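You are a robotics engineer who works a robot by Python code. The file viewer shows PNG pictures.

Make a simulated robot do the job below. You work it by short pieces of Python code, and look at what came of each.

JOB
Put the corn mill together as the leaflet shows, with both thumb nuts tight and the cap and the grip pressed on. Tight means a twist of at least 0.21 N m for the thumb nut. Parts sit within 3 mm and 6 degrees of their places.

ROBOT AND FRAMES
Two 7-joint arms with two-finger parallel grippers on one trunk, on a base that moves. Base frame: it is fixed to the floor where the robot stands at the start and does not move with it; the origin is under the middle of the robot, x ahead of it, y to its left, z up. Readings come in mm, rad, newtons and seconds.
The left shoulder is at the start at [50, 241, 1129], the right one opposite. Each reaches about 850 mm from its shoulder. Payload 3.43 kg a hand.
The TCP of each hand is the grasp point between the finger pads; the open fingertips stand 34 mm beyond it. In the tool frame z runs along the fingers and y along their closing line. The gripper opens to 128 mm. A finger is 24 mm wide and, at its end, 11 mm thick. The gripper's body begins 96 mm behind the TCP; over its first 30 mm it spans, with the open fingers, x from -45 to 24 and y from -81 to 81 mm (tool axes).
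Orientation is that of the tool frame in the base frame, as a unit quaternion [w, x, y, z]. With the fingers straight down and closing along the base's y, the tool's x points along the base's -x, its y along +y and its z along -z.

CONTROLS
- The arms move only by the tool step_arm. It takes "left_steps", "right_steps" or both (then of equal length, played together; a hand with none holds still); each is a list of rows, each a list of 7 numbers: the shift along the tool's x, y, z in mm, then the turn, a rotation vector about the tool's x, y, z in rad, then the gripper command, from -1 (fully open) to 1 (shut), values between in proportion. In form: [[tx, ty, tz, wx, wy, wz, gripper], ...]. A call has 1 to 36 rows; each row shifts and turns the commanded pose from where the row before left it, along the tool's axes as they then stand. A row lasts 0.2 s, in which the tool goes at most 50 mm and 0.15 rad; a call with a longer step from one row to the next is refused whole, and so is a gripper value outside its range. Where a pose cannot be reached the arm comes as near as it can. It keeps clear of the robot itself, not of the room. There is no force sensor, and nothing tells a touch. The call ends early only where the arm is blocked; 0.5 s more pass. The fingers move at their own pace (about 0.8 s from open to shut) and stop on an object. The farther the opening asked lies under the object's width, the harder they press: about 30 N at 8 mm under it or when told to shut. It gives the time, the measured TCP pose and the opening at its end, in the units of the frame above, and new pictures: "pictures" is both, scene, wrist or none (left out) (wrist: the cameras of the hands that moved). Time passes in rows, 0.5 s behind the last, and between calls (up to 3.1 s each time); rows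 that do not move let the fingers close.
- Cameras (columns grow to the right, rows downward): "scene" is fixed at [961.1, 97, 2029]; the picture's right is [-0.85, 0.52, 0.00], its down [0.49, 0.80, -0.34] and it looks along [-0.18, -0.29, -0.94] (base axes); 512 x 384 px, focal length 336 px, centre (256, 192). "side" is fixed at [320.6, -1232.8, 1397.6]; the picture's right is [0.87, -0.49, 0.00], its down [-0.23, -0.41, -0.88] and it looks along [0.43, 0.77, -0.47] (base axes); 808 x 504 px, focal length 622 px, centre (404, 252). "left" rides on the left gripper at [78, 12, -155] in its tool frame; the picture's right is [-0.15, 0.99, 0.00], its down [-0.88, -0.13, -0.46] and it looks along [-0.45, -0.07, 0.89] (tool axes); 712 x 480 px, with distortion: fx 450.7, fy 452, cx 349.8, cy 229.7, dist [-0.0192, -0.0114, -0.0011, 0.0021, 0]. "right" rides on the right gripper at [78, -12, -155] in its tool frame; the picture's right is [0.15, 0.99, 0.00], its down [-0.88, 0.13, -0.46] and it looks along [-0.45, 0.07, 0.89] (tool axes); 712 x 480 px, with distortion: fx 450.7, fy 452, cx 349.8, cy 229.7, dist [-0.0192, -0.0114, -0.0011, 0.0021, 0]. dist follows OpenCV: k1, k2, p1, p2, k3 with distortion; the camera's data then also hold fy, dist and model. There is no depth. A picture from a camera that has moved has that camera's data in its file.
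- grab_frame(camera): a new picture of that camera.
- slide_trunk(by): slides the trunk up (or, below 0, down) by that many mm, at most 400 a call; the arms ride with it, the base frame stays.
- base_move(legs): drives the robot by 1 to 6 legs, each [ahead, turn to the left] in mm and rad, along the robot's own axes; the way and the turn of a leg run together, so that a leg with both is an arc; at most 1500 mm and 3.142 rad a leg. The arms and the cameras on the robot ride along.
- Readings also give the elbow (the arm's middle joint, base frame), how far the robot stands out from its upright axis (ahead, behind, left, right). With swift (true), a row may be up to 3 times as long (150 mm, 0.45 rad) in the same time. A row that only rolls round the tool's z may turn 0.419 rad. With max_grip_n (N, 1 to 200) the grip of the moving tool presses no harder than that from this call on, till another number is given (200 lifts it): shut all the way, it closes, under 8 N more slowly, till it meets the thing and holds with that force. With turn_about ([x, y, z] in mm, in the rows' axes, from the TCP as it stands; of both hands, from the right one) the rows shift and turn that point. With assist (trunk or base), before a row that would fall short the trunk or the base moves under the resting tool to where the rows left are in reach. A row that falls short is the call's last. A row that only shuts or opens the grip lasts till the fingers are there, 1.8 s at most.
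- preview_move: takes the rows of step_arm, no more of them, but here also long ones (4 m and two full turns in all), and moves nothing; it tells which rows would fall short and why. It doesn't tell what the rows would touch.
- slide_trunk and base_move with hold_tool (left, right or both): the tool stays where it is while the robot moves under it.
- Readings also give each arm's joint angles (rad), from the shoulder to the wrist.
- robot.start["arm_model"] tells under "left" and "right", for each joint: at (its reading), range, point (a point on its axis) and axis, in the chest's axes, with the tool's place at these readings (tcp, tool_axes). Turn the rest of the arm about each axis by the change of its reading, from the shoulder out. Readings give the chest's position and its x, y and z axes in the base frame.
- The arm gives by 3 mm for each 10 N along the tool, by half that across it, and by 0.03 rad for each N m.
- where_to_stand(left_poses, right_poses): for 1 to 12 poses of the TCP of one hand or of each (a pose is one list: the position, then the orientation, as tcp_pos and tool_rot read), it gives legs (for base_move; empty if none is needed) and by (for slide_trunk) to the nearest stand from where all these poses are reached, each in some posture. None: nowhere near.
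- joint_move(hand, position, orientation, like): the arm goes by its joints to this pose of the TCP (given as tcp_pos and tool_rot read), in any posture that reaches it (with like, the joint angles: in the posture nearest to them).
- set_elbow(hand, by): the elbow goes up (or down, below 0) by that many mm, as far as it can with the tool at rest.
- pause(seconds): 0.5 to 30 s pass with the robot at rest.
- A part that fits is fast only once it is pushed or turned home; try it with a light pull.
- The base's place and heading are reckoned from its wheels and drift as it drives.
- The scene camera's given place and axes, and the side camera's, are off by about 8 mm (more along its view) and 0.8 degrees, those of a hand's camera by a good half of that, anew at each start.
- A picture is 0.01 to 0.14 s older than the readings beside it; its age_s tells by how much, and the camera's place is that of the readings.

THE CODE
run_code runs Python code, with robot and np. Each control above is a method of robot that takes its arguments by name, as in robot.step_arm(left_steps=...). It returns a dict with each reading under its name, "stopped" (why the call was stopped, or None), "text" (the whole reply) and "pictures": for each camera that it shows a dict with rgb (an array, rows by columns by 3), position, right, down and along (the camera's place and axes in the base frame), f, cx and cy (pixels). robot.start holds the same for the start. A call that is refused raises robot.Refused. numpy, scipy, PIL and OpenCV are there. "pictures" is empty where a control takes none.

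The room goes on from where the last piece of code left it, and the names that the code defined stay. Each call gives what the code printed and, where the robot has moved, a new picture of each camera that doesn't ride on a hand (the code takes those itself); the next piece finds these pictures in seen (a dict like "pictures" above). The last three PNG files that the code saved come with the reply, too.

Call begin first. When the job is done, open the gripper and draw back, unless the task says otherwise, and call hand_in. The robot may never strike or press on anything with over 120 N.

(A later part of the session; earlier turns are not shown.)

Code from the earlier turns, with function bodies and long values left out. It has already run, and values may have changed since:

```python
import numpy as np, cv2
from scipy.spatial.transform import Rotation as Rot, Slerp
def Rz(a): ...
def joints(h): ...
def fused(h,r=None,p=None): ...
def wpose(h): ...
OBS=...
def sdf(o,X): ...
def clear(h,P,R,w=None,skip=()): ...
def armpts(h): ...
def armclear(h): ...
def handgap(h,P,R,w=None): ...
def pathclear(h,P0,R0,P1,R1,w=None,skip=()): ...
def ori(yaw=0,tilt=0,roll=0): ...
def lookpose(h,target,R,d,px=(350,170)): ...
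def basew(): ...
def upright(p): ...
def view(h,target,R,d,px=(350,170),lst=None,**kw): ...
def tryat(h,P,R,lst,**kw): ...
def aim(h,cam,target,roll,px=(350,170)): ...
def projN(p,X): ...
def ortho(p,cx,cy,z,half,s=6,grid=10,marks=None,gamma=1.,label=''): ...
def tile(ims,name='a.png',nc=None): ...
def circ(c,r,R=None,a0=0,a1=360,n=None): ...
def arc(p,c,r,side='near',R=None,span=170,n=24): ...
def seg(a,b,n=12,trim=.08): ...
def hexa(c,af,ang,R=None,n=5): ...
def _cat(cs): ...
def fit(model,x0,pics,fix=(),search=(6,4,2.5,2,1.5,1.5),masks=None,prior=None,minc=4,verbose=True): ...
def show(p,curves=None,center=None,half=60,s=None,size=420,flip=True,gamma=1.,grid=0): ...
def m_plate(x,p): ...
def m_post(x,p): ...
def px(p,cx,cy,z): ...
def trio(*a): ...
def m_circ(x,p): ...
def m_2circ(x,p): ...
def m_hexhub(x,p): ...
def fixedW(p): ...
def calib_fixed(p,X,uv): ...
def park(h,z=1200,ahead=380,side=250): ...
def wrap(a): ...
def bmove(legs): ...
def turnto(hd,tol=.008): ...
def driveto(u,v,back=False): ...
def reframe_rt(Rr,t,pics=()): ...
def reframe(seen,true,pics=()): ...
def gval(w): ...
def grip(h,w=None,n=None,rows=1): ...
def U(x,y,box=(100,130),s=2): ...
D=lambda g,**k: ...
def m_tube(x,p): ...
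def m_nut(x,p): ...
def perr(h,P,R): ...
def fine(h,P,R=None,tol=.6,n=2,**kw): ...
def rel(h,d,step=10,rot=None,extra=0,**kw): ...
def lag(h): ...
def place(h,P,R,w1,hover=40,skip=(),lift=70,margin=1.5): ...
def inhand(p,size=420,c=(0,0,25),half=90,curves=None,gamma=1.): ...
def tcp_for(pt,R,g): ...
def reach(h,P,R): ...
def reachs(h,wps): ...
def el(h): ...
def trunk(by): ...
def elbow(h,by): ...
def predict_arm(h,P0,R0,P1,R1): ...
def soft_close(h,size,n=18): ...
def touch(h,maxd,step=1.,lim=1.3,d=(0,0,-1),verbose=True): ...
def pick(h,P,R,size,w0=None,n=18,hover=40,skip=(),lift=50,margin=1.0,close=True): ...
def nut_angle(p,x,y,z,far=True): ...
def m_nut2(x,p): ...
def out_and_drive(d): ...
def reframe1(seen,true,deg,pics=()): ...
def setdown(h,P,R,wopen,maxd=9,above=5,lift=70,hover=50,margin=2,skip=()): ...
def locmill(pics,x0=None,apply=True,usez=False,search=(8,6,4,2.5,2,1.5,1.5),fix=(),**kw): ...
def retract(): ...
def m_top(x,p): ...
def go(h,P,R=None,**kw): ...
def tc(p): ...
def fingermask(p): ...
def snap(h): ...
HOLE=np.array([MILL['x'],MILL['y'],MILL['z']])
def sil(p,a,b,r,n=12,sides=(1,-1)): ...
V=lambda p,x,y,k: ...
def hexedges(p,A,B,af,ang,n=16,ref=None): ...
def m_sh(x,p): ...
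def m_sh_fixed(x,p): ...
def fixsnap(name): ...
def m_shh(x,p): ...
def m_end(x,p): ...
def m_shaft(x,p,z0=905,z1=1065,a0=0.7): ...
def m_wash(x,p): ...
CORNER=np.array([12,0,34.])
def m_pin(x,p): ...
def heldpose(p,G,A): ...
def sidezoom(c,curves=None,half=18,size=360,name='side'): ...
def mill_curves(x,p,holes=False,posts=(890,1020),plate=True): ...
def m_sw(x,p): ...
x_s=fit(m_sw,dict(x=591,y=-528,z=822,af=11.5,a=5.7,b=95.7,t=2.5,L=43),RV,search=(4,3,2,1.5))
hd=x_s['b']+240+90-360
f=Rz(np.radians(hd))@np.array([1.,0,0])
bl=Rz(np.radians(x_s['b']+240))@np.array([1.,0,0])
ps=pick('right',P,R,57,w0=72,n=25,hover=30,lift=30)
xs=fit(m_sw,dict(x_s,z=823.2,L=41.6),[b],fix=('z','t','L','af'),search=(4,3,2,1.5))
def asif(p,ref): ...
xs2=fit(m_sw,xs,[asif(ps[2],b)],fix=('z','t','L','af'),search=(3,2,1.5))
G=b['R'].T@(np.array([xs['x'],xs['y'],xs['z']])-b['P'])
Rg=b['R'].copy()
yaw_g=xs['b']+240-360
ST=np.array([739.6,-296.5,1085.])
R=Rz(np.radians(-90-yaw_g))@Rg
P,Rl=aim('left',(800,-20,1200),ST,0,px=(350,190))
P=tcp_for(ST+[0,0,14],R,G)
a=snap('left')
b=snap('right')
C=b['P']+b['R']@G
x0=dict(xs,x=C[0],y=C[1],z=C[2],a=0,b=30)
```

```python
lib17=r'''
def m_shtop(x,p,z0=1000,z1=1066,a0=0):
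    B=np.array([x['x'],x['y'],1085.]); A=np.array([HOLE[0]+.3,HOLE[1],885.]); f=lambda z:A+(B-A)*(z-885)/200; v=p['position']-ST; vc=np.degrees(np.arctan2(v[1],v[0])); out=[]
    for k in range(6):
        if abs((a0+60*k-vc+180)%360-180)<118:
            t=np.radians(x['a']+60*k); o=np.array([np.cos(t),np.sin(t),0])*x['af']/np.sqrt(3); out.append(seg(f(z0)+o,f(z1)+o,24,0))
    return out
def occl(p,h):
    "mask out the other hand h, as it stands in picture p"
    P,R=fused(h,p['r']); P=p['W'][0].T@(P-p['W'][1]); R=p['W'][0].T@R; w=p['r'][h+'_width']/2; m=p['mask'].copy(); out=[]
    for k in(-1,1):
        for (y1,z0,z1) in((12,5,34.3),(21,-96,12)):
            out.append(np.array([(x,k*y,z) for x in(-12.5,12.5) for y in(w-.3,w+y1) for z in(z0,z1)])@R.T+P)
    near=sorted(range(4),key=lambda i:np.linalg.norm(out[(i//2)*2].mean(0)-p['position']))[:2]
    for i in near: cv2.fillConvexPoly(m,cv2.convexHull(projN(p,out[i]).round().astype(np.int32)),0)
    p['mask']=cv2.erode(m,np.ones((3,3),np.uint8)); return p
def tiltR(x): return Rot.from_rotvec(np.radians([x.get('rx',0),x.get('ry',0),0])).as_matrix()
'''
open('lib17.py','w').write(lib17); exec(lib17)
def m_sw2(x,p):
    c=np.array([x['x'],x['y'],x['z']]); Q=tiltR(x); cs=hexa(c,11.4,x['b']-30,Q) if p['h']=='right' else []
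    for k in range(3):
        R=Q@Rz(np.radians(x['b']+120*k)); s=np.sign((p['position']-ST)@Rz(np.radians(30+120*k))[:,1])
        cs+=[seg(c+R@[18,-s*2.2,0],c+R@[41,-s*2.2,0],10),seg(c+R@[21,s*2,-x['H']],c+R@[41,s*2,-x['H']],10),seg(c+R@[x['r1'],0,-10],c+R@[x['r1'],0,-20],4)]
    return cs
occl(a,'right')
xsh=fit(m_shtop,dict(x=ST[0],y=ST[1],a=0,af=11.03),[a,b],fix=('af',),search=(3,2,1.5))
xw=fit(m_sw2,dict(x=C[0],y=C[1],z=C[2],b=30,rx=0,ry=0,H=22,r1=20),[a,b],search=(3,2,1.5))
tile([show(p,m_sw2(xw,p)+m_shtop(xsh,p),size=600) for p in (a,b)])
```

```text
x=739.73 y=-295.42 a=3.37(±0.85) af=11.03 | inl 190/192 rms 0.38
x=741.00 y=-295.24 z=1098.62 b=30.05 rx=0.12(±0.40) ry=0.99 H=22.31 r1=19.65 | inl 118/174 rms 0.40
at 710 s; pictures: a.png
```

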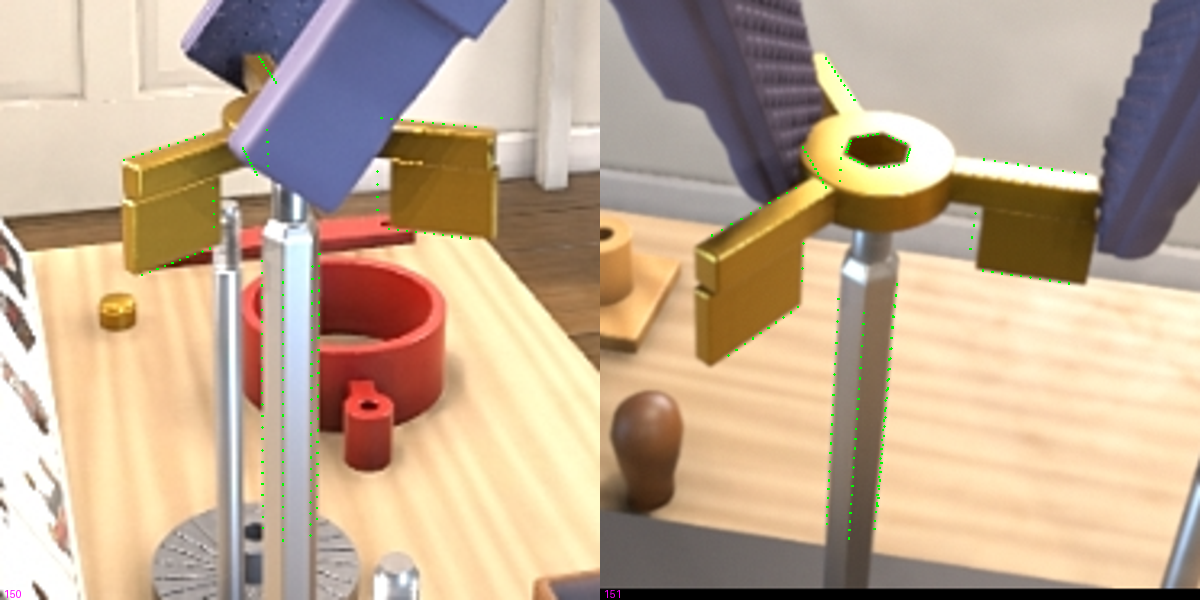

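```python
def adjust(h,d=(0,0,0),deg=(0,0,0),about=None):
    P,R=wpose(h); rv=np.radians(np.array(deg,float)); c=P if about is None else np.array(about,float)
    return rel(h,np.array(d,float)+(Rot.from_rotvec(rv).as_matrix()-np.eye(3))@(P-c),5,rot=rv)
C=np.array([xw['x'],xw['y'],xw['z']]); G=b['R'].T@(C-b['P']); print(G)
adjust('right',(-1.1,-.2,0),(0,-.4,3.2),C)
hit=touch('right',32,2,lim=2.2); a=snap('left'); b=snap('right'); C=b['P']+b['R']@G; print(C)
tile([show(p,None,C,70,size=450) for p in (a,b)])
```

```text
[ 0.75 14.83 25.09]
touch [(2.0, -0.4), (4.0, -0.0), (6.0, -0.4), (8.0, 0.1), (10.0, -0.2), (12.0, -0.0), (14.0, -0.6), (16.0, -0.1), (18.0, -0.9), (20.0, -0.8), (22.0, 0.6), (24.0, -1.5), (26.0, -0.2), (28.0, -0.6), (30.0, 0.2), (32.0, -0.8)] free pos [ 724.56 -310.76 1086.64]
[ 738.41 -295.33 1066.29]
at 720 s; pictures: scene, side, a.png
```

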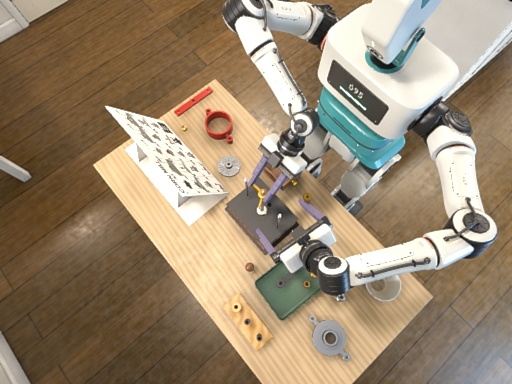

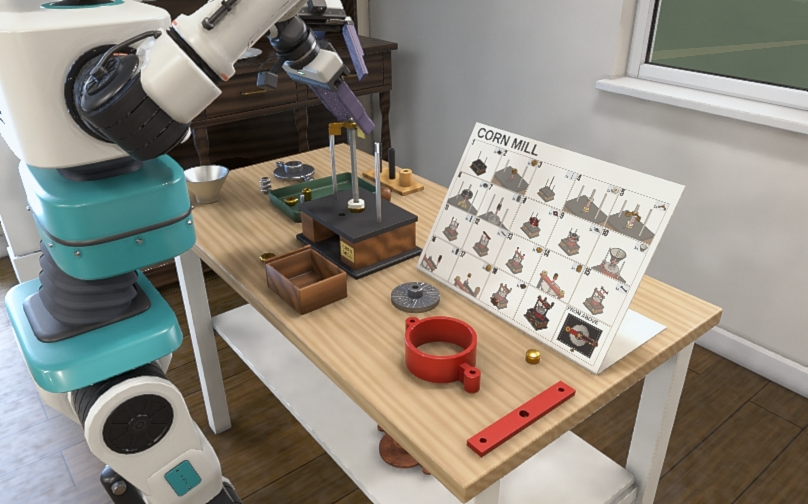

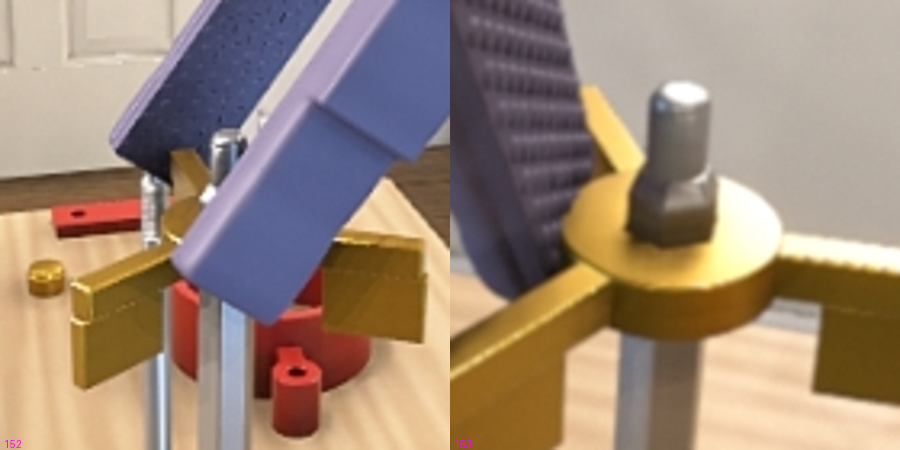

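```python
lib18=r'''
def slide(h,G,axis,ztarget,chunk=25,step=8,skip=(),margin=3,gain=.6,lim=2.5):
    P,R=wpose(h); C=P+R@G; c=pathclear(h,P,R,P+[0,0,ztarget-C[2]],R,skip=skip); print('clear',c)
    if c[0]<margin: raise RuntimeError('too close')
    zc=C[2]; log=[]
    while zc>ztarget+.01:
        dz=min(chunk,zc-ztarget); d=np.array([axis[0]-C[0],axis[1]-C[1],0]); d=np.clip(d,-1,1)*gain*(np.linalg.norm(d)>.5); zc-=dz
        rel(h,d+[0,0,-dz],step); P,R=wpose(h); C=P+R@G; log.append((C-[axis[0],axis[1],zc]).round(1).tolist())
        if C[2]-zc>lim or armclear(h)[0][0]<20: print(log,armclear(h)); raise RuntimeError('blocked?')
    print(log); return C
'''
open('lib18.py','w').write(lib18); exec(lib18)
AX=(739.4,-296.0)
C=slide('right',G,AX,914,skip=('washer','shaft')); b=snap('right'); i0=show(b,None,C,110,size=400)
hit=touch('right',10,1,lim=1.8); b=snap('right'); C=b['P']+b['R']@G; print(C)
tile([i0,show(b,None,C,110,size=400)])
```

```text
clear (12.7, 'finger', 'postR', np.float64(0.43))
[[0.2, -1.4, 1.0], [-0.6, -0.6, -0.5], [-0.3, -0.4, -0.3], [0.4, 0.8, 0.5], [1.1, 1.6, 0.5], [0.9, 1.2, 0.5], [-0.0, -0.0, 2.0]]
touch [(1.0, 0.9), (2.0, 1.7), (3.0, 2.6)] HIT pos [ 725.52 -311.62  936.15]
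[ 739.22 -295.89  915.85]
at 728 s; pictures: scene, side, a.png
```

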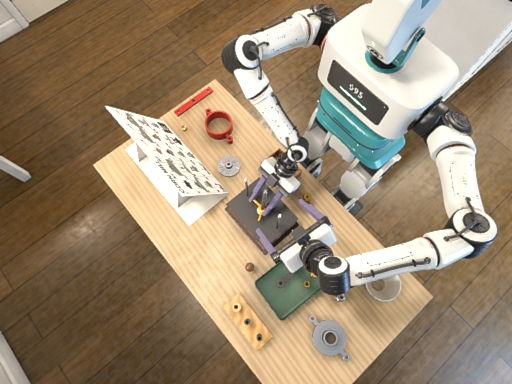

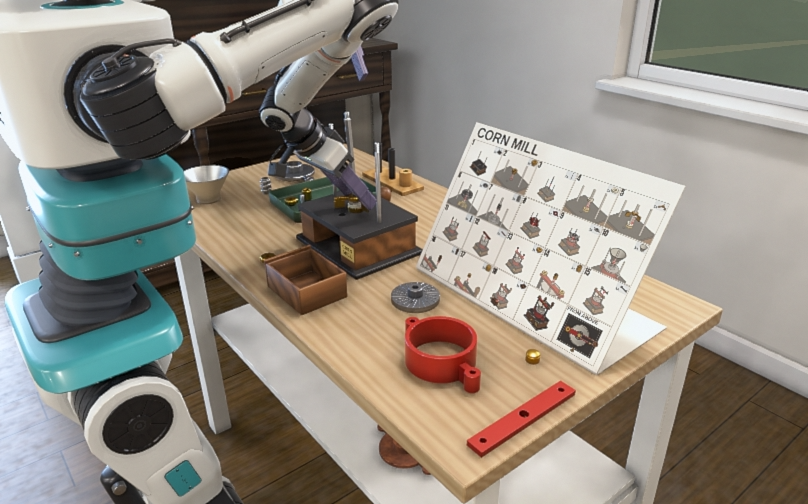

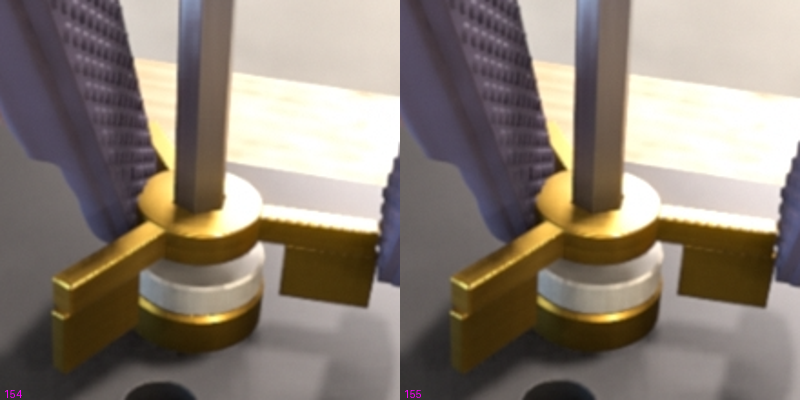

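```python
print(rel('right',[0,0,5],3)); grip('right',66); b=snap('right'); i0=show(b,None,C,110,size=400)
rel('right',[-10,0,20],6); 
go('right',wpose('right')[0]+[-55,0,25],margin=1,skip=('washer',)); b=snap('right')
P,Rl=aim('left',(800,-30,1150),HOLE+[0,0,110],0,px=(350,200)); go('left',P,Rl); a=snap('left')
xsh=fit(lambda x,p:m_shtop(x,p,z0=930,a0=3),dict(x=ST[0],y=ST[1],a=3,af=11.03),[a,b],fix=('af',),search=(10,6,3,2,1.5))
tile([i0,show(b,None,HOLE+[0,0,20],80,size=400),show(a,m_shtop(xsh,a,z0=930,a0=3),HOLE+[0,0,100],170,size=400)])
```

```text
[-1.22  1.67 -0.04]
x=740.02 y=-293.97 a=3.43(±1.46) af=11.03 | inl 72/192 rms 0.55
at 733 s; pictures: scene, side, a.png
```

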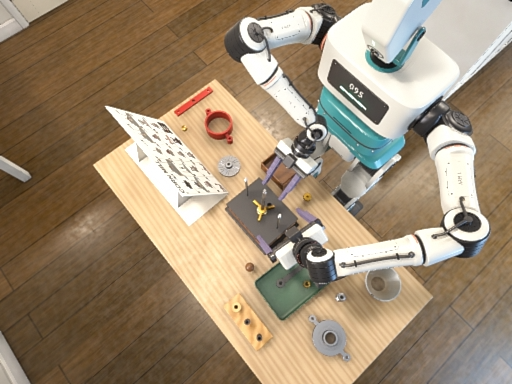

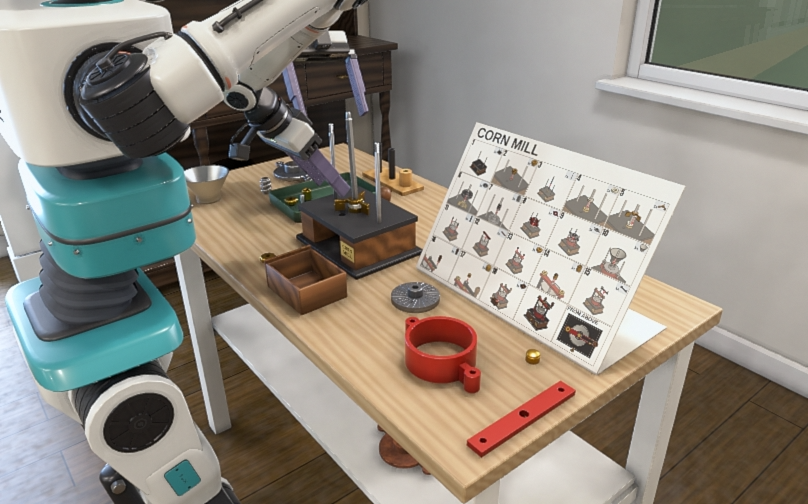

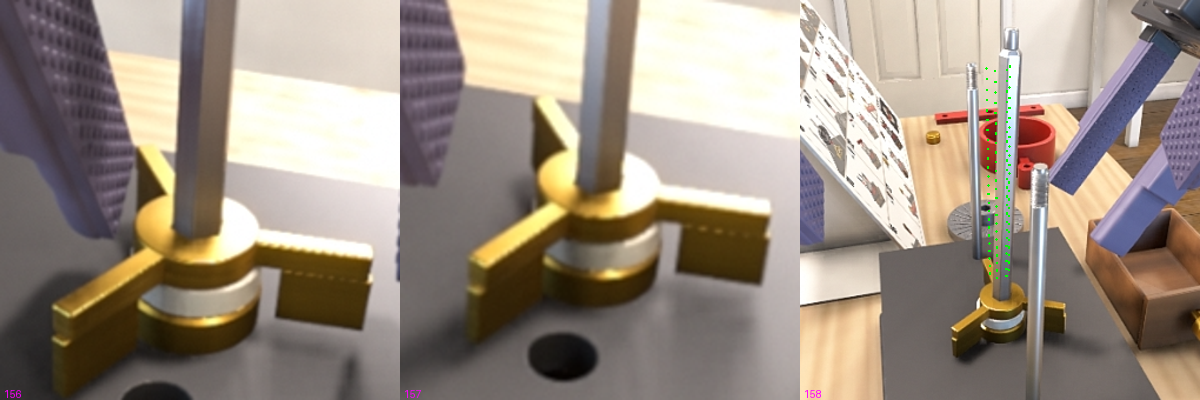

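```python
def m_shl(x,p,z0=925,z1=1066,a0=3):
    B=np.array([x['x'],x['y'],1085.]); A=np.array([x['x0'],x['y0'],894.]); f=lambda z:A+(B-A)*(z-894)/191; v=p['position']-ST; vc=np.degrees(np.arctan2(v[1],v[0])); out=[]
    for k in range(6):
        if abs((a0+60*k-vc+180)%360-180)<118:
            t=np.radians(x['a']+60*k); o=np.array([np.cos(t),np.sin(t),0])*11.03/np.sqrt(3); out.append(seg(f(z0)+o,f(z1)+o,24,0))
    return out
go('right',wpose('right')[0]+[-20,-40,120],ori(15,36)); grip('right',128); b=snap('right')
xsh=fit(m_shl,dict(x=733,y=-296,x0=739,y0=-296,a=3),[a,b],search=(4,3,2,1.5))
tile([show(p,m_shl(xsh,p),size=450) for p in (a,b)]+[show(a,None,HOLE+[0,0,15],45,size=450)])
```

```text
x=731.90 y=-296.06 x0=738.75 y0=-297.22 a=5.07(±1.21) | inl 167/192 rms 0.41
at 736 s; pictures: scene, side, a.png
```

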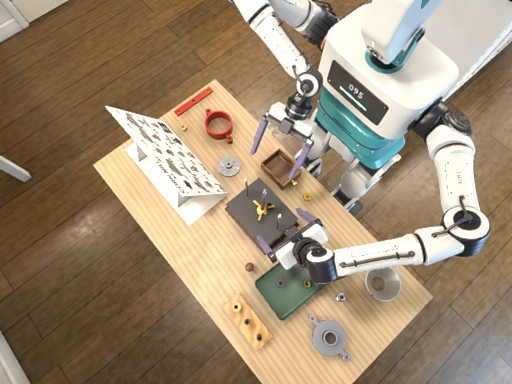

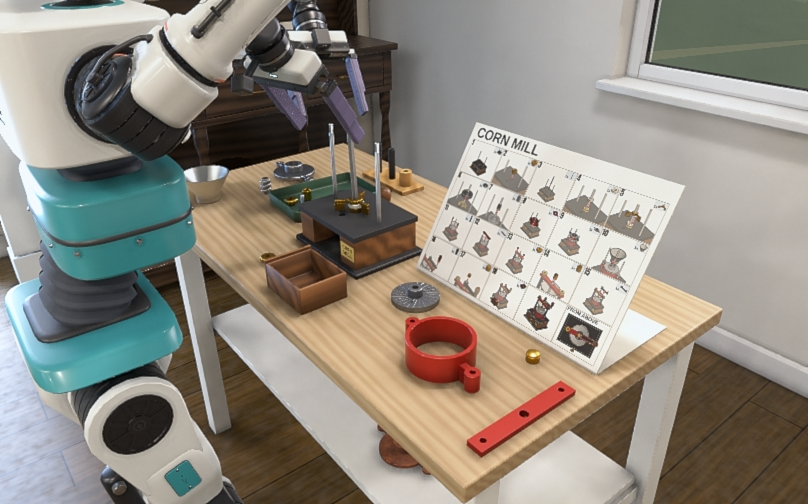

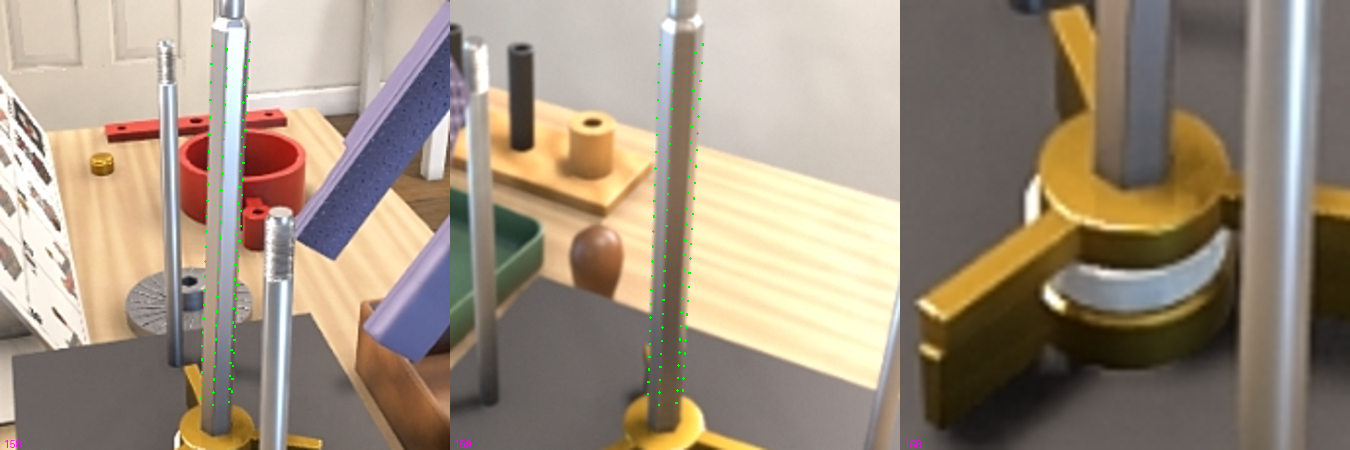

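```python
OBS['shaft']=('cyl',737,-296.5,883,1087,11); OBS['washer']=('cyl',HOLE[0],HOLE[1],883,910,43)
B0=np.array([702.7,-534.2,822.]); RV=[]
go('right',[660,-500,1060],ori(30,30))
view('right',B0,ori(55,10),280,lst=RV,margin=12); view('right',B0,ori(22,36),250,lst=RV,margin=12); print(el('right'),joints('right'))
def m_burr(x,p):
    c=np.array([x['x'],x['y'],x['z']]); Q=tiltR(x); u=Q[:,2]
    return hexa(c,11.4,x['a'],Q)+[arc(p,c,11.7,'far',Q,span=140,n=12),arc(p,c-u*x['h1'],43.9,'far',Q,span=170,n=30),arc(p,c-u*x['h2'],43.9,'near',Q,span=160,n=30)]
x_bu=fit(m_burr,dict(x=702.7,y=-534.2,z=826,a=22,h1=15,h2=24.6),RV,search=(4,3,2,1.5))
tile([show(p,m_burr(x_bu,p),size=450,gamma=1.5) for p in RV])
```

```text
pic 160 [ 684.9  -570.59  928.79]
pic 161 [ 650.57 -560.46  883.34]
[ 387. -849. 1205.] [ 1.46  1.32 -2.09  2.33  0.47 -0.76  1.12]
x=702.23 y=-534.93 z=827.21 a=20.60(±3.98) h1=15.65 h2=25.29 | inl 186/204 rms 0.34
at 743 s; pictures: scene, side, a.png
```

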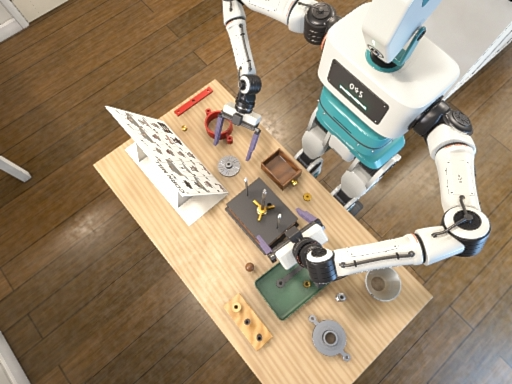

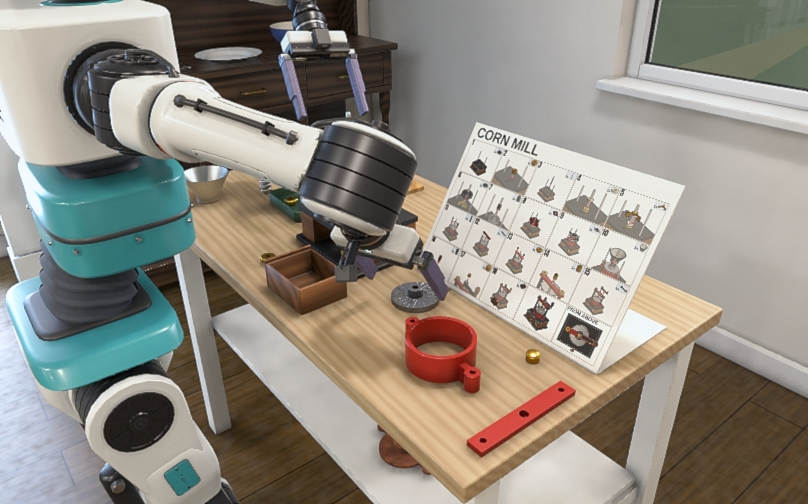

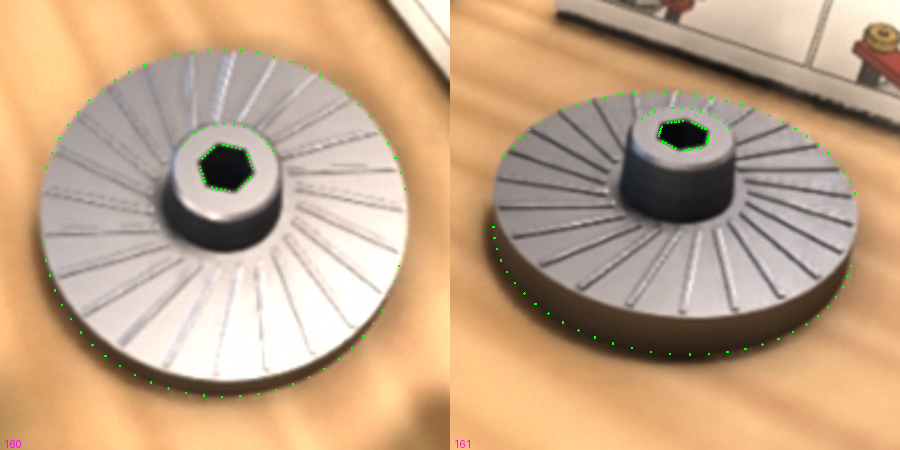

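```python
OBS.pop('burrboss'); hd=21.5; R=ori(hd,36); f=Rz(np.radians(hd))@np.array([1.,0,0])
C=np.array([x_bu['x'],x_bu['y'],x_bu['z']-x_bu['h1']+1.5])-f*1.5
P=tcp_for(C,R,CORNER); print(clear('right',P,R,44)[:3])
ps=pick('right',P,R,25.5,w0=44,n=30,hover=30,lift=30,skip=('burr',)); OBS.pop('burr')
b=ps[1]
xs=fit(m_burr,dict(x_bu),[b],fix=('z','h1','h2'),search=(4,3,2,1.5))
xs2=fit(m_burr,dict(xs,ry=0,rx=0),[asif(ps[2],b)],fix=('z','h1','h2'),search=(3,2,1.5)); xs1=fit(m_burr,dict(xs,ry=0,rx=0),[b],fix=('z','h1','h2'),search=(3,2,1.5))
tile([inhand(ps[0],half=130),show(b,m_burr(xs,b)),show(asif(ps[2],b),m_burr(xs,b))]); print(lag('right'),perr('right',P,R)[1])
```

```text
[(2.1, 'finger', 'burr'), (11.8, 'finger', 'table'), (49.0, 'finger', 'leaf')]
at [-0.38 -0.97  0.58] [-2.98  1.37  1.58]
width 24.1 grasp pose [ 691.4  -540.01  848.21] lag [ 0.05 -0.7   0.45]
width 24.0
x=702.94 y=-535.41 z=827.21 a=21.32(±4.49) h1=15.65 h2=25.29 | inl 73/102 rms 0.37
x=702.98 y=-535.43 z=827.21 a=21.56(±4.48) h1=15.65 h2=25.29 ry=-0.24 rx=-0.22 | inl 72/102 rms 0.37
x=702.94 y=-535.41 z=827.21 a=21.21(±4.53) h1=15.65 h2=25.29 ry=-0.05 rx=-0.13 | inl 76/102 rms 0.39
[-0.77 -0.25  0.29] [-1.75  4.48  0.62]
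at 755 s; pictures: scene, side, a.png
```

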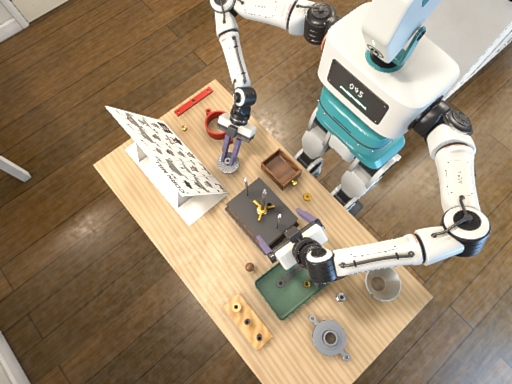

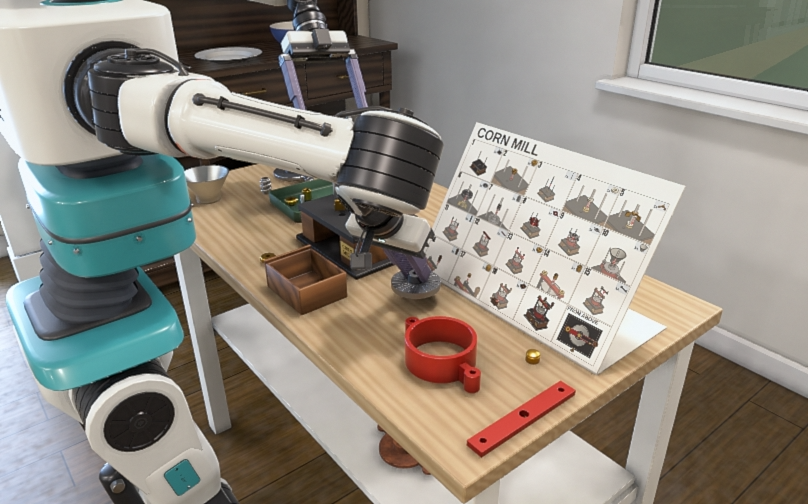

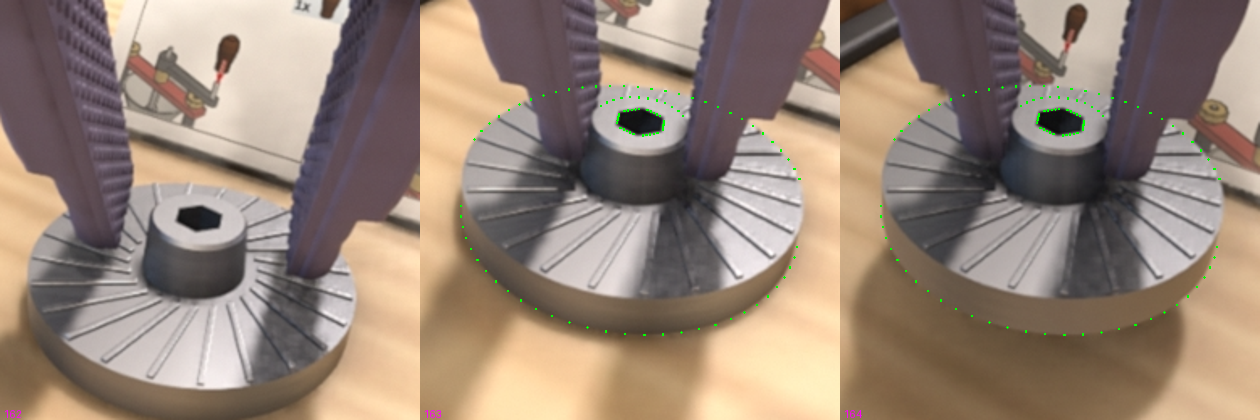

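```python
G=b['R'].T@(np.array([xs['x'],xs['y'],xs['z']])-b['P']); Rg=b['R'].copy(); yaw_g=21.4; print(G)
P,Rl=aim('left',(790,-20,1160),ST-[0,0,10],0,px=(350,190)); go('left',P,Rl)
go('right',wpose('right')[0]+[10,-10,120],Rg); go('right',[720,-520,1150],Rg); go('right',[715,-400,1170],Rg)
R=Rz(np.radians(4.5-yaw_g))@Rg
TOP=np.array([731.9,-296.1,1085.])
P=tcp_for(TOP+[0,0,25.3+7],R,G); go('right',P+[0,0,25],R); print(fine('right',P,R,skip=('shaft',)))
a=occl(snap('left'),'right'); b=snap('right'); print(el('right'),joints('right'),handgap('right',*wpose('right')))
C=b['P']+b['R']@G
def m_burr2(x,p):
    c=np.array([x['x'],x['y'],x['z']]); Q=tiltR(x); u=Q[:,2]
    return (hexa(c,11.4,x['a'],Q) if p['h']=='right' else [])+[arc(p,c-u*15.65,43.9,'far',Q,span=170,n=30),arc(p,c-u*25.3,43.9,'near',Q,span=160,n=30)]+sil(p,c-u*17,c-u*24,44,5)
m_st=lambda x,p:m_shtop(x,p,z0=980,z1=1045,a0=4)
xsh=fit(m_st,dict(x=TOP[0],y=TOP[1],a=4.5,af=11.03),[a,b],fix=('af',),search=(4,3,2,1.5))
xw=fit(m_burr2,dict(x=C[0],y=C[1],z=C[2],a=4.5,rx=0,ry=0),[a,b],search=(3,2,1.5))
tile([show(p,m_burr2(xw,p)+m_st(xsh,p),size=520) for p in (a,b)])
```

```text
[ 2.26  0.1  24.3 ]
(array([ 0.27, -0.57, -0.11]), array([6.8 , 1.26, 4.37]))
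[ 566. -610. 1367.] [ 2.06  0.24 -1.71  1.89  1.39 -1.4   1.6 ] 62.655775049139265
x=731.09 y=-295.55 a=5.36(±0.98) af=11.03 | inl 150/192 rms 0.42
x=733.28 y=-296.41 z=1116.55 a=4.64(±4.78) rx=-0.04 ry=-0.28 | inl 106/170 rms 0.46
at 764 s; pictures: scene, side, a.png
```

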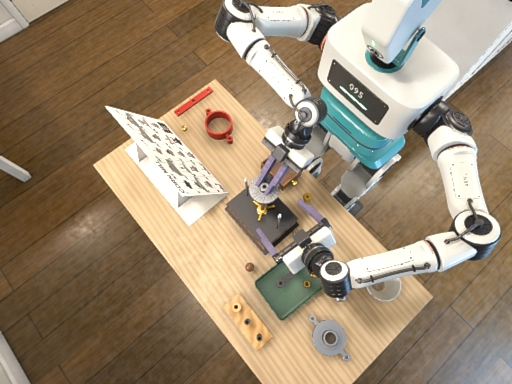

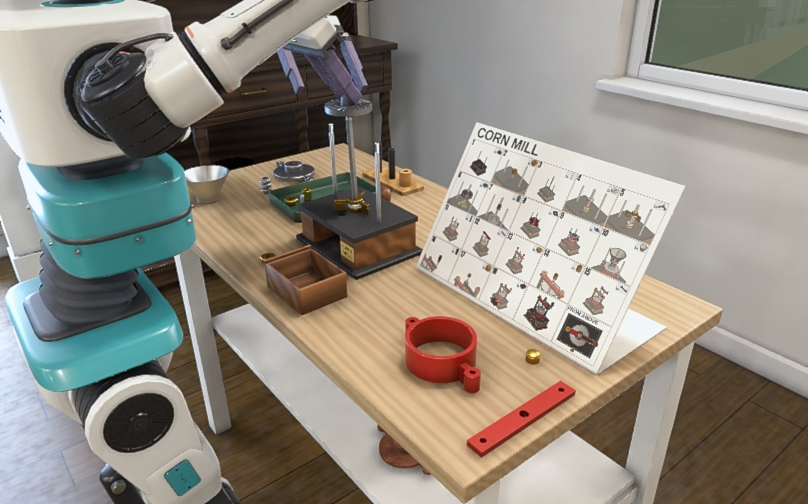

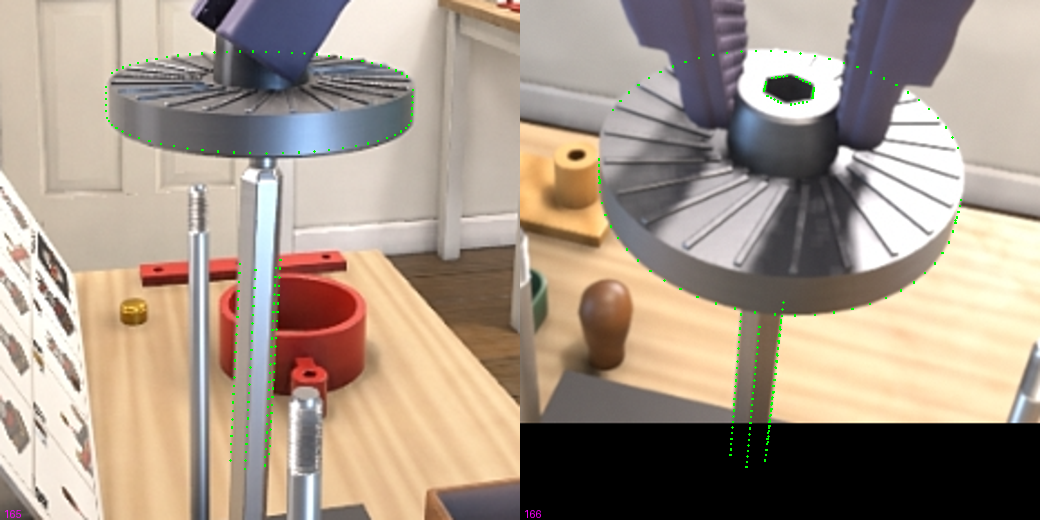

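```python
lib19=r'''
def latdir(p,c):
    v=np.array(c,float)[:2]-p['position'][:2]; v/=np.linalg.norm(v); return np.array([-v[1],v[0]])
def latfit(p,model,x0,free=(),keys=('x','y'),search=(4,3,2,1.5),verbose=False,prior=None):
    "fit the shift across the line of sight (and the keys in free)"
    l=latdir(p,(x0[keys[0]],x0[keys[1]])); f=lambda x:dict(x,**{keys[0]:x0[keys[0]]+l[0]*x['s'],keys[1]:x0[keys[1]]+l[1]*x['s']})
    x=fit(lambda x,p:model(f(x),p),dict(x0,s=0.),[p],fix=[k for k in x0 if k not in free],search=search,verbose=verbose,prior=prior)
    x=f(x); x.pop('s'); return x,l
def reloff(pics,mA,xA,mB,xB,freeA=('z',),freeB=(),pA=None,pB=None):
    "offset B - A in the level plane, from the lateral offsets in the pictures"
    L=[];d=[];fa=[];fb=[]
    for p in pics:
        a,l=latfit(p,mA,xA,freeA); b,l=latfit(p,mB,xB,freeB); L.append(l); fa.append(a); fb.append(b)
        d.append(l@((pB(b) if pB else np.array([b['x'],b['y']]))-(pA(a) if pA else np.array([a['x'],a['y']]))))
    o=np.linalg.lstsq(np.array(L),np.array(d),rcond=None)[0]; print('lateral',np.round(d,2),'offset',o); return o,fa,fb
'''
open('lib19.py','w').write(lib19); exec(lib19)
m_st=lambda x,p:m_shtop(x,p,z0=1020 if p['h']=='left' else 1005,z1=1066 if p['h']=='left' else 1040,a0=4)
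o,fa,fb=reloff([a,b],m_burr2,dict(xw,rx=0,ry=0),m_st,xsh,freeA=('z',),freeB=('a',)); print([f['a'] for f in fb],[f['z'] for f in fa])
tile([show(p,m_burr2(u,p)+m_st(v,p),size=520) for p,u,v in zip((a,b),fa,fb)])
```

```text
lateral [-0.02  1.21] offset [0.25 1.26]
[18.86774470151208, 5.231042855436481] [1115.2944176498434, 1116.687158245321]
at 764 s; pictures: a.png
```

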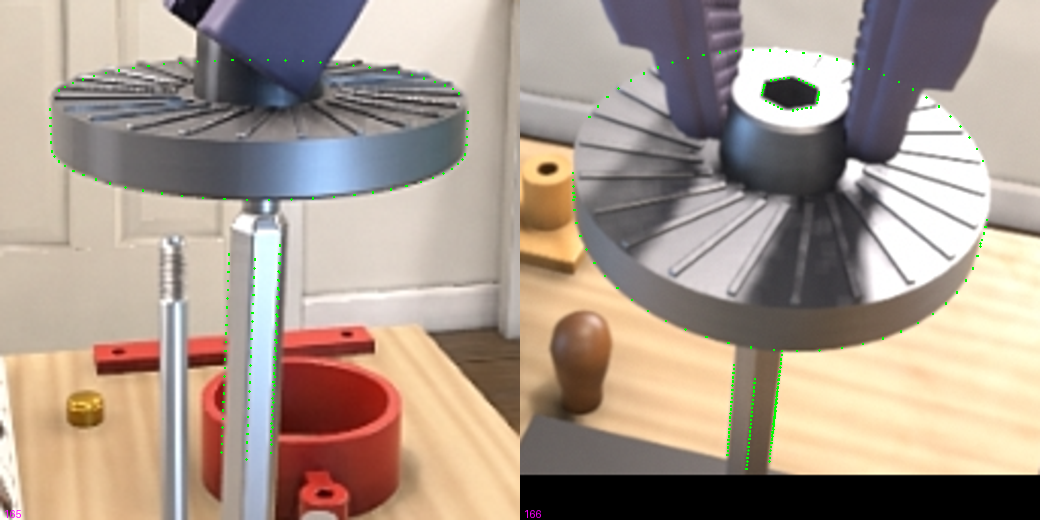

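```python
o,fa,fb=reloff([a,b],m_burr2,dict(xw,rx=0,ry=0),m_st,dict(xsh,a=5.3),freeA=('z',))
C=np.array([xw['x'],xw['y'],1116.]); G=b['R'].T@(C+[0,0,.5]-b['P'])
adjust('right',(o[0],o[1]*.8,0),(0,0,.5),C)
hit=touch('right',14,2,lim=2)
if not hit:
    rel('right',[739.5+1.2-(C[0]+o[0]),0,0],2); rel('right',[-1.2,0,0],2)
    a=occl(snap('left'),'right'); b=snap('right'); C=b['P']+b['R']@G; print(C)
    xsh=fit(m_st,dict(x=739,y=-296,a=5.3,af=11.03),[a,b],fix=('af',),search=(4,3,2,1.5))
    o,fa,fb=reloff([a,b],m_burr2,dict(x=C[0],y=C[1],z=C[2],a=5.1,rx=0,ry=0),m_st,dict(xsh,a=5.3),freeA=('z',))
    tile([show(p,m_burr2(u,p)+m_st(v,p),size=450) for p,u,v in zip((a,b),fa,fb)])
```

```text
lateral [-1.32  1.21] offset [-1.12  1.07]
touch [(2.0, -0.4), (4.0, -0.4), (6.0, 0.7), (8.0, 0.9), (10.0, 1.1), (12.0, 1.1), (14.0, 1.4)] free pos [ 718.52 -296.29 1125.79]
[ 739.62 -294.41 1102.59]
x=737.75 y=-294.35 a=4.80(±0.99) af=11.03 | inl 163/192 rms 0.46
lateral [-0.92  0.43] offset [-0.87  0.31]
at 771 s; pictures: scene, side, a.png
```

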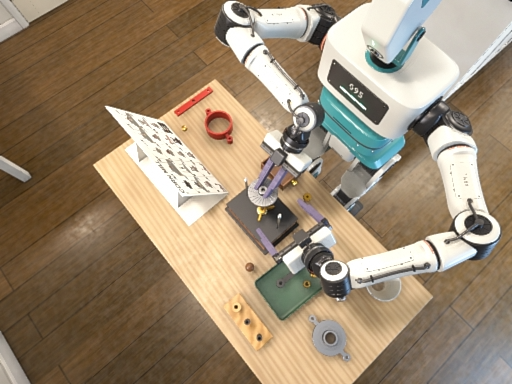

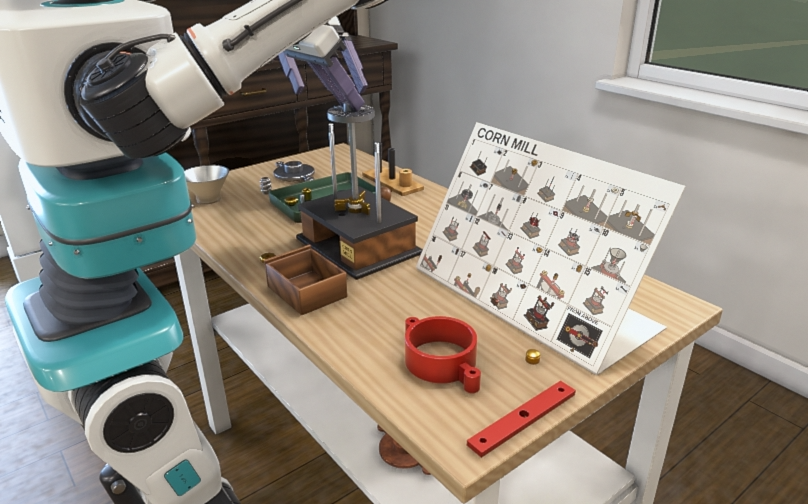

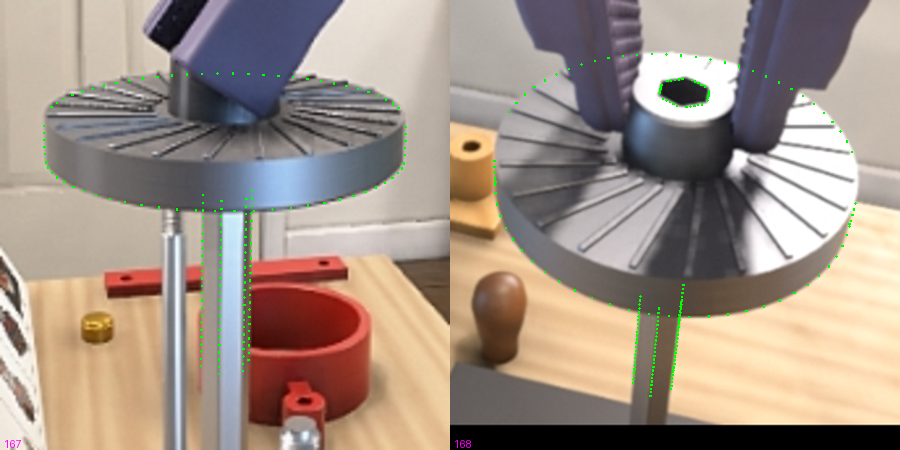

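```python
rel('right',[-.7,0,0]); hit=touch('right',30,2,lim=2.2); a=snap('left'); b=snap('right'); C=b['P']+b['R']@G; print(C)
tile([show(p,None,C-[0,0,10],110,size=400) for p in (a,b)])
```

```text
touch [(2.0, -0.8), (4.0, 0.4), (6.0, -0.5), (8.0, 0.2), (10.0, 0.4), (12.0, 0.9), (14.0, 0.9), (16.0, 0.2), (18.0, 0.5), (20.0, 0.2), (22.0, 0.3), (24.0, 0.2), (26.0, 0.4), (28.0, 0.2), (30.0, 0.5)] free pos [ 724.32 -295.61 1095.21]
[ 738.07 -294.45 1073.28]
at 780 s; pictures: scene, side, a.png
```

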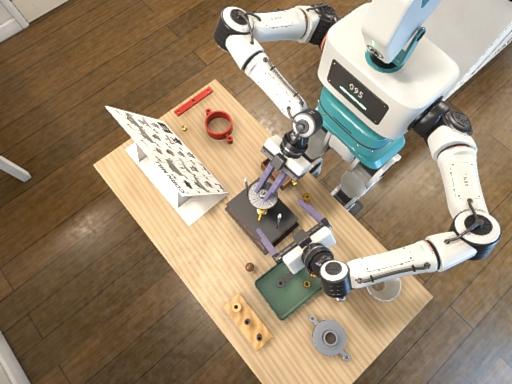

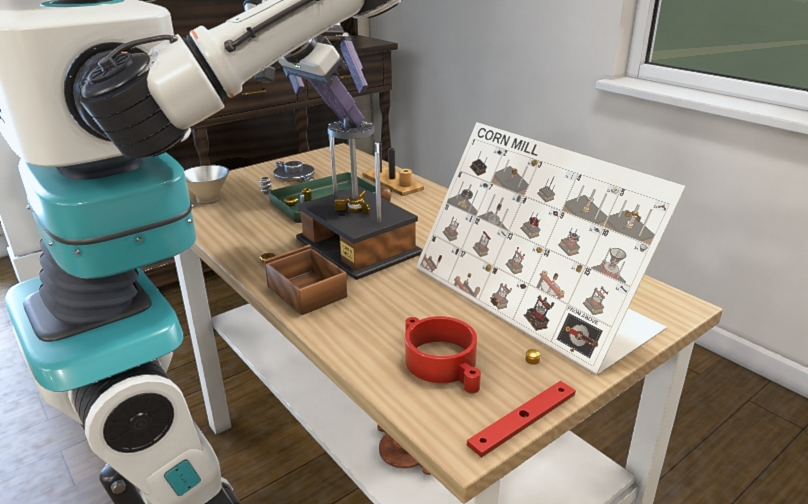

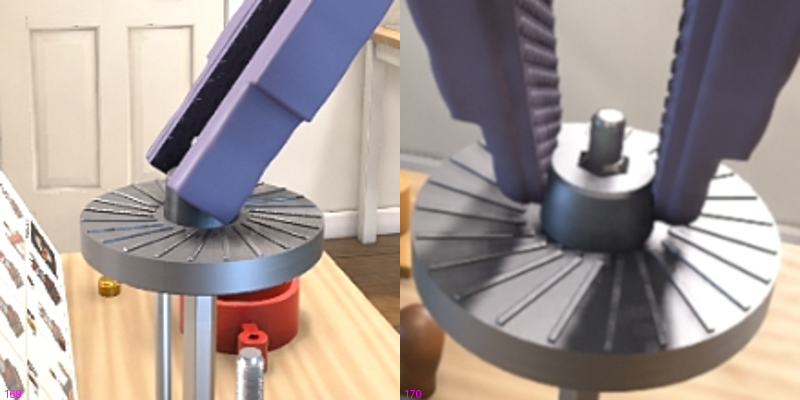

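```python
C=slide('right',G,(739.4,-295.8),940,skip=('washer','shaft'),chunk=20,step=6)
hit=touch('right',10,1,lim=1.8); b=snap('right'); C=b['P']+b['R']@G; print(C); i0=show(b,None,C-[0,0,20],130,size=400)
if hit and C[2]<937:
    rel('right',[0,0,1.8]); grip('right',None,6); grip('right',40); rel('right',[-5,0,15],5); go('right',wpose('right')[0]+[-55,0,25],margin=1,skip=('washer',)); go('right',wpose('right')[0]+[-20,-40,110],ori(15,36)); b=snap('right')
    P,Rl=aim('left',(800,-30,1150),HOLE+[0,0,110],0,px=(350,200)); go('left',P,Rl); a=snap('left')
    tile([i0,show(a,None,HOLE+[0,0,100],170,size=400),sidezoom(HOLE+[0,0,100],None,62,size=400)])
```

```text
clear (1.1, 'hand', 'other hand', np.float64(0.5))
Traceback (most recent call last):
  File "code104", line 2, in <module>
    C=slide('right',G,(739.4,-295.8),940,skip=('washer','shaft'),chunk=20,step=6)
RuntimeError: too close
at 780 s; pictures: none, as the robot has not moved
```

```python
def observe(cam=(810,20,1150),tg=None,px=(350,200),h='left'):
    P,Rl=aim(h,cam,HOLE+[0,0,110] if tg is None else tg,0,px=px); go(h,P,Rl); return snap(h)
observe()
C=slide('right',G,(739.4,-295.8),940,skip=('washer','shaft'),chunk=20,step=6)
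hit=touch('right',10,1,lim=1.8); b=snap('right'); C=b['P']+b['R']@G; print(C); i0=show(b,None,C-[0,0,20],130,size=400)
if hit and C[2]<937:
    rel('right',[0,0,1.8]); grip('right',None,6); grip('right',40); rel('right',[-5,0,15],5); go('right',wpose('right')[0]+[-55,0,25],margin=1,skip=('washer',)); go('right',wpose('right')[0]+[-20,-40,110],ori(15,36)); b=snap('right')
    a=snap('left')
    tile([i0,show(a,None,HOLE+[0,0,100],150,size=400),sidezoom(HOLE+[0,0,100],None,62,size=400)])
```

```text
clear (33.3, 'body', 'postR', np.float64(1.0))
[[-0.8, 0.3, -0.3], [1.0, -0.1, 0.0], [-0.1, 0.5, 0.4], [1.4, -0.4, -0.2], [-0.3, 0.1, 0.4], [0.5, 0.5, 0.1], [-0.6, 0.1, -0.3]]
touch [(1.0, 0.7), (2.0, 1.4), (3.0, 0.6), (4.0, 1.2), (5.0, 2.1)] HIT pos [ 725.88 -297.65  958.96]
[ 739.34 -295.9   936.8 ]
at 798 s; pictures: scene, side, a.png
```

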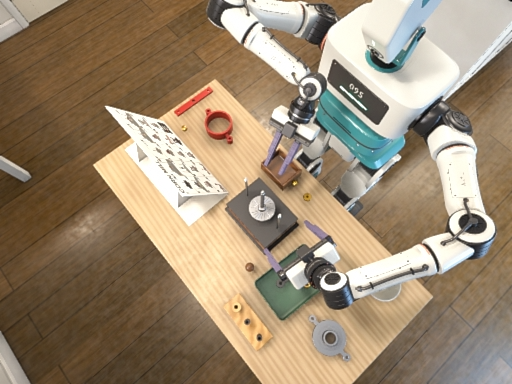

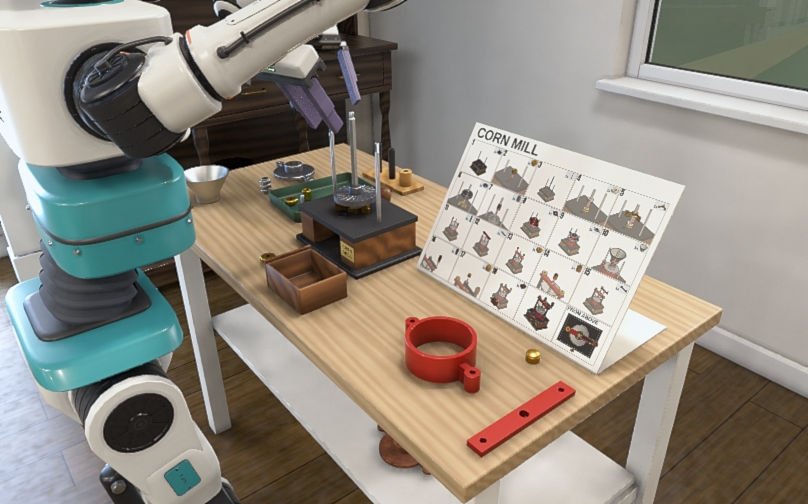

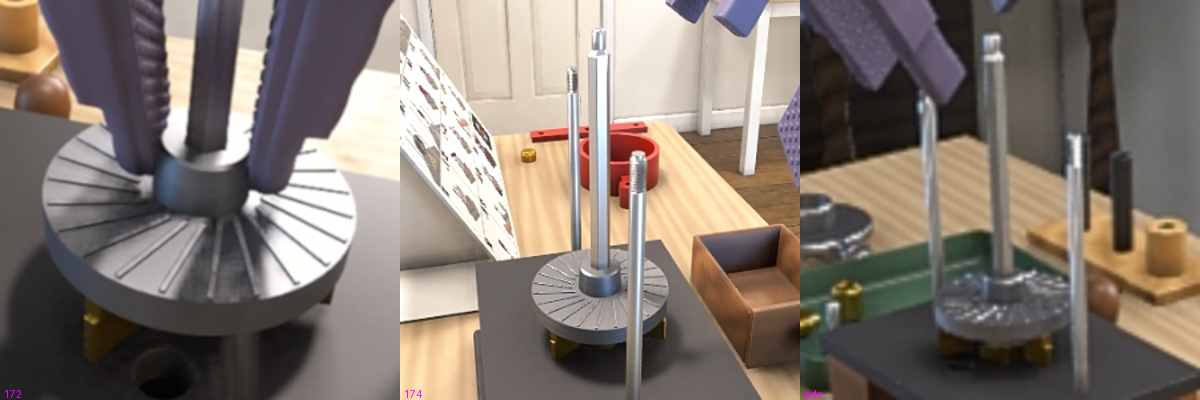

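```python
def m_burr3(x,p):
    c=np.array([x['x'],x['y'],x['z']]); return [arc(p,c-[0,0,15.65],43.9,'far',span=170,n=30),arc(p,c-[0,0,15.65],43.9,'near',span=150,n=30),arc(p,c-[0,0,25.3],43.9,'near',span=160,n=30)]
grip('right',128); b=observe((600,-500,1130),HOLE+[0,0,90],h='right')
for p in (a,b): locmill([p],apply=False,search=(3,2,1.5))
x=fit(m_burr3,dict(x=739.3,y=-296.5,z=935),[a,b],search=(3,2,1.5))
xsh=fit(lambda x,p:m_shl(x,p,z0=945,a0=5),dict(x=739.3,y=-296.5,x0=739.3,y0=-296.5,a=5),[a,b],search=(4,3,2,1.5))
OBS['washer']=('cyl',HOLE[0],HOLE[1],883,920,45); OBS['shaft']=('cyl',739.3,-296.5,883,1087,8)
A0=np.array([735,85,830.]); LV=[]
go('left',[720,0,1080],ori(-40,25))
view('left',A0,ori(-25,5),260,lst=LV,margin=12); view('left',A0,ori(10,34),260,lst=LV,margin=12); print(el('left'),joints('left'))
tile([ortho(p,735,85,839.5,25,7,10) for p in LV])
```

```text
go err [2.34 0.01 1.99] 0.001
x=739.20 y=-296.26(±0.55) z=884.41(±0.46) yaw=0.69 | inl 138/176 rms 0.28
x=740.26 y=-295.75 z=884.73(±0.41) yaw=0.71 | inl 131/176 rms 0.48
x=739.59 y=-295.94 z=937.83 | inl 165/180 rms 0.50
x=739.24 y=-296.43(±0.78) x0=737.43(±0.55) y0=-299.06(±1.12) a=4.48(±1.17) | inl 168/192 rms 0.47
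pic 176 [719.66  93.76 927.28]
pic 177 [673.14  75.57 906.55]
[ 380.  219. 1287.] [-0.75  1.9   0.14  2.23  0.59 -0.78  1.58]
at 808 s; pictures: scene, side, a.png
```

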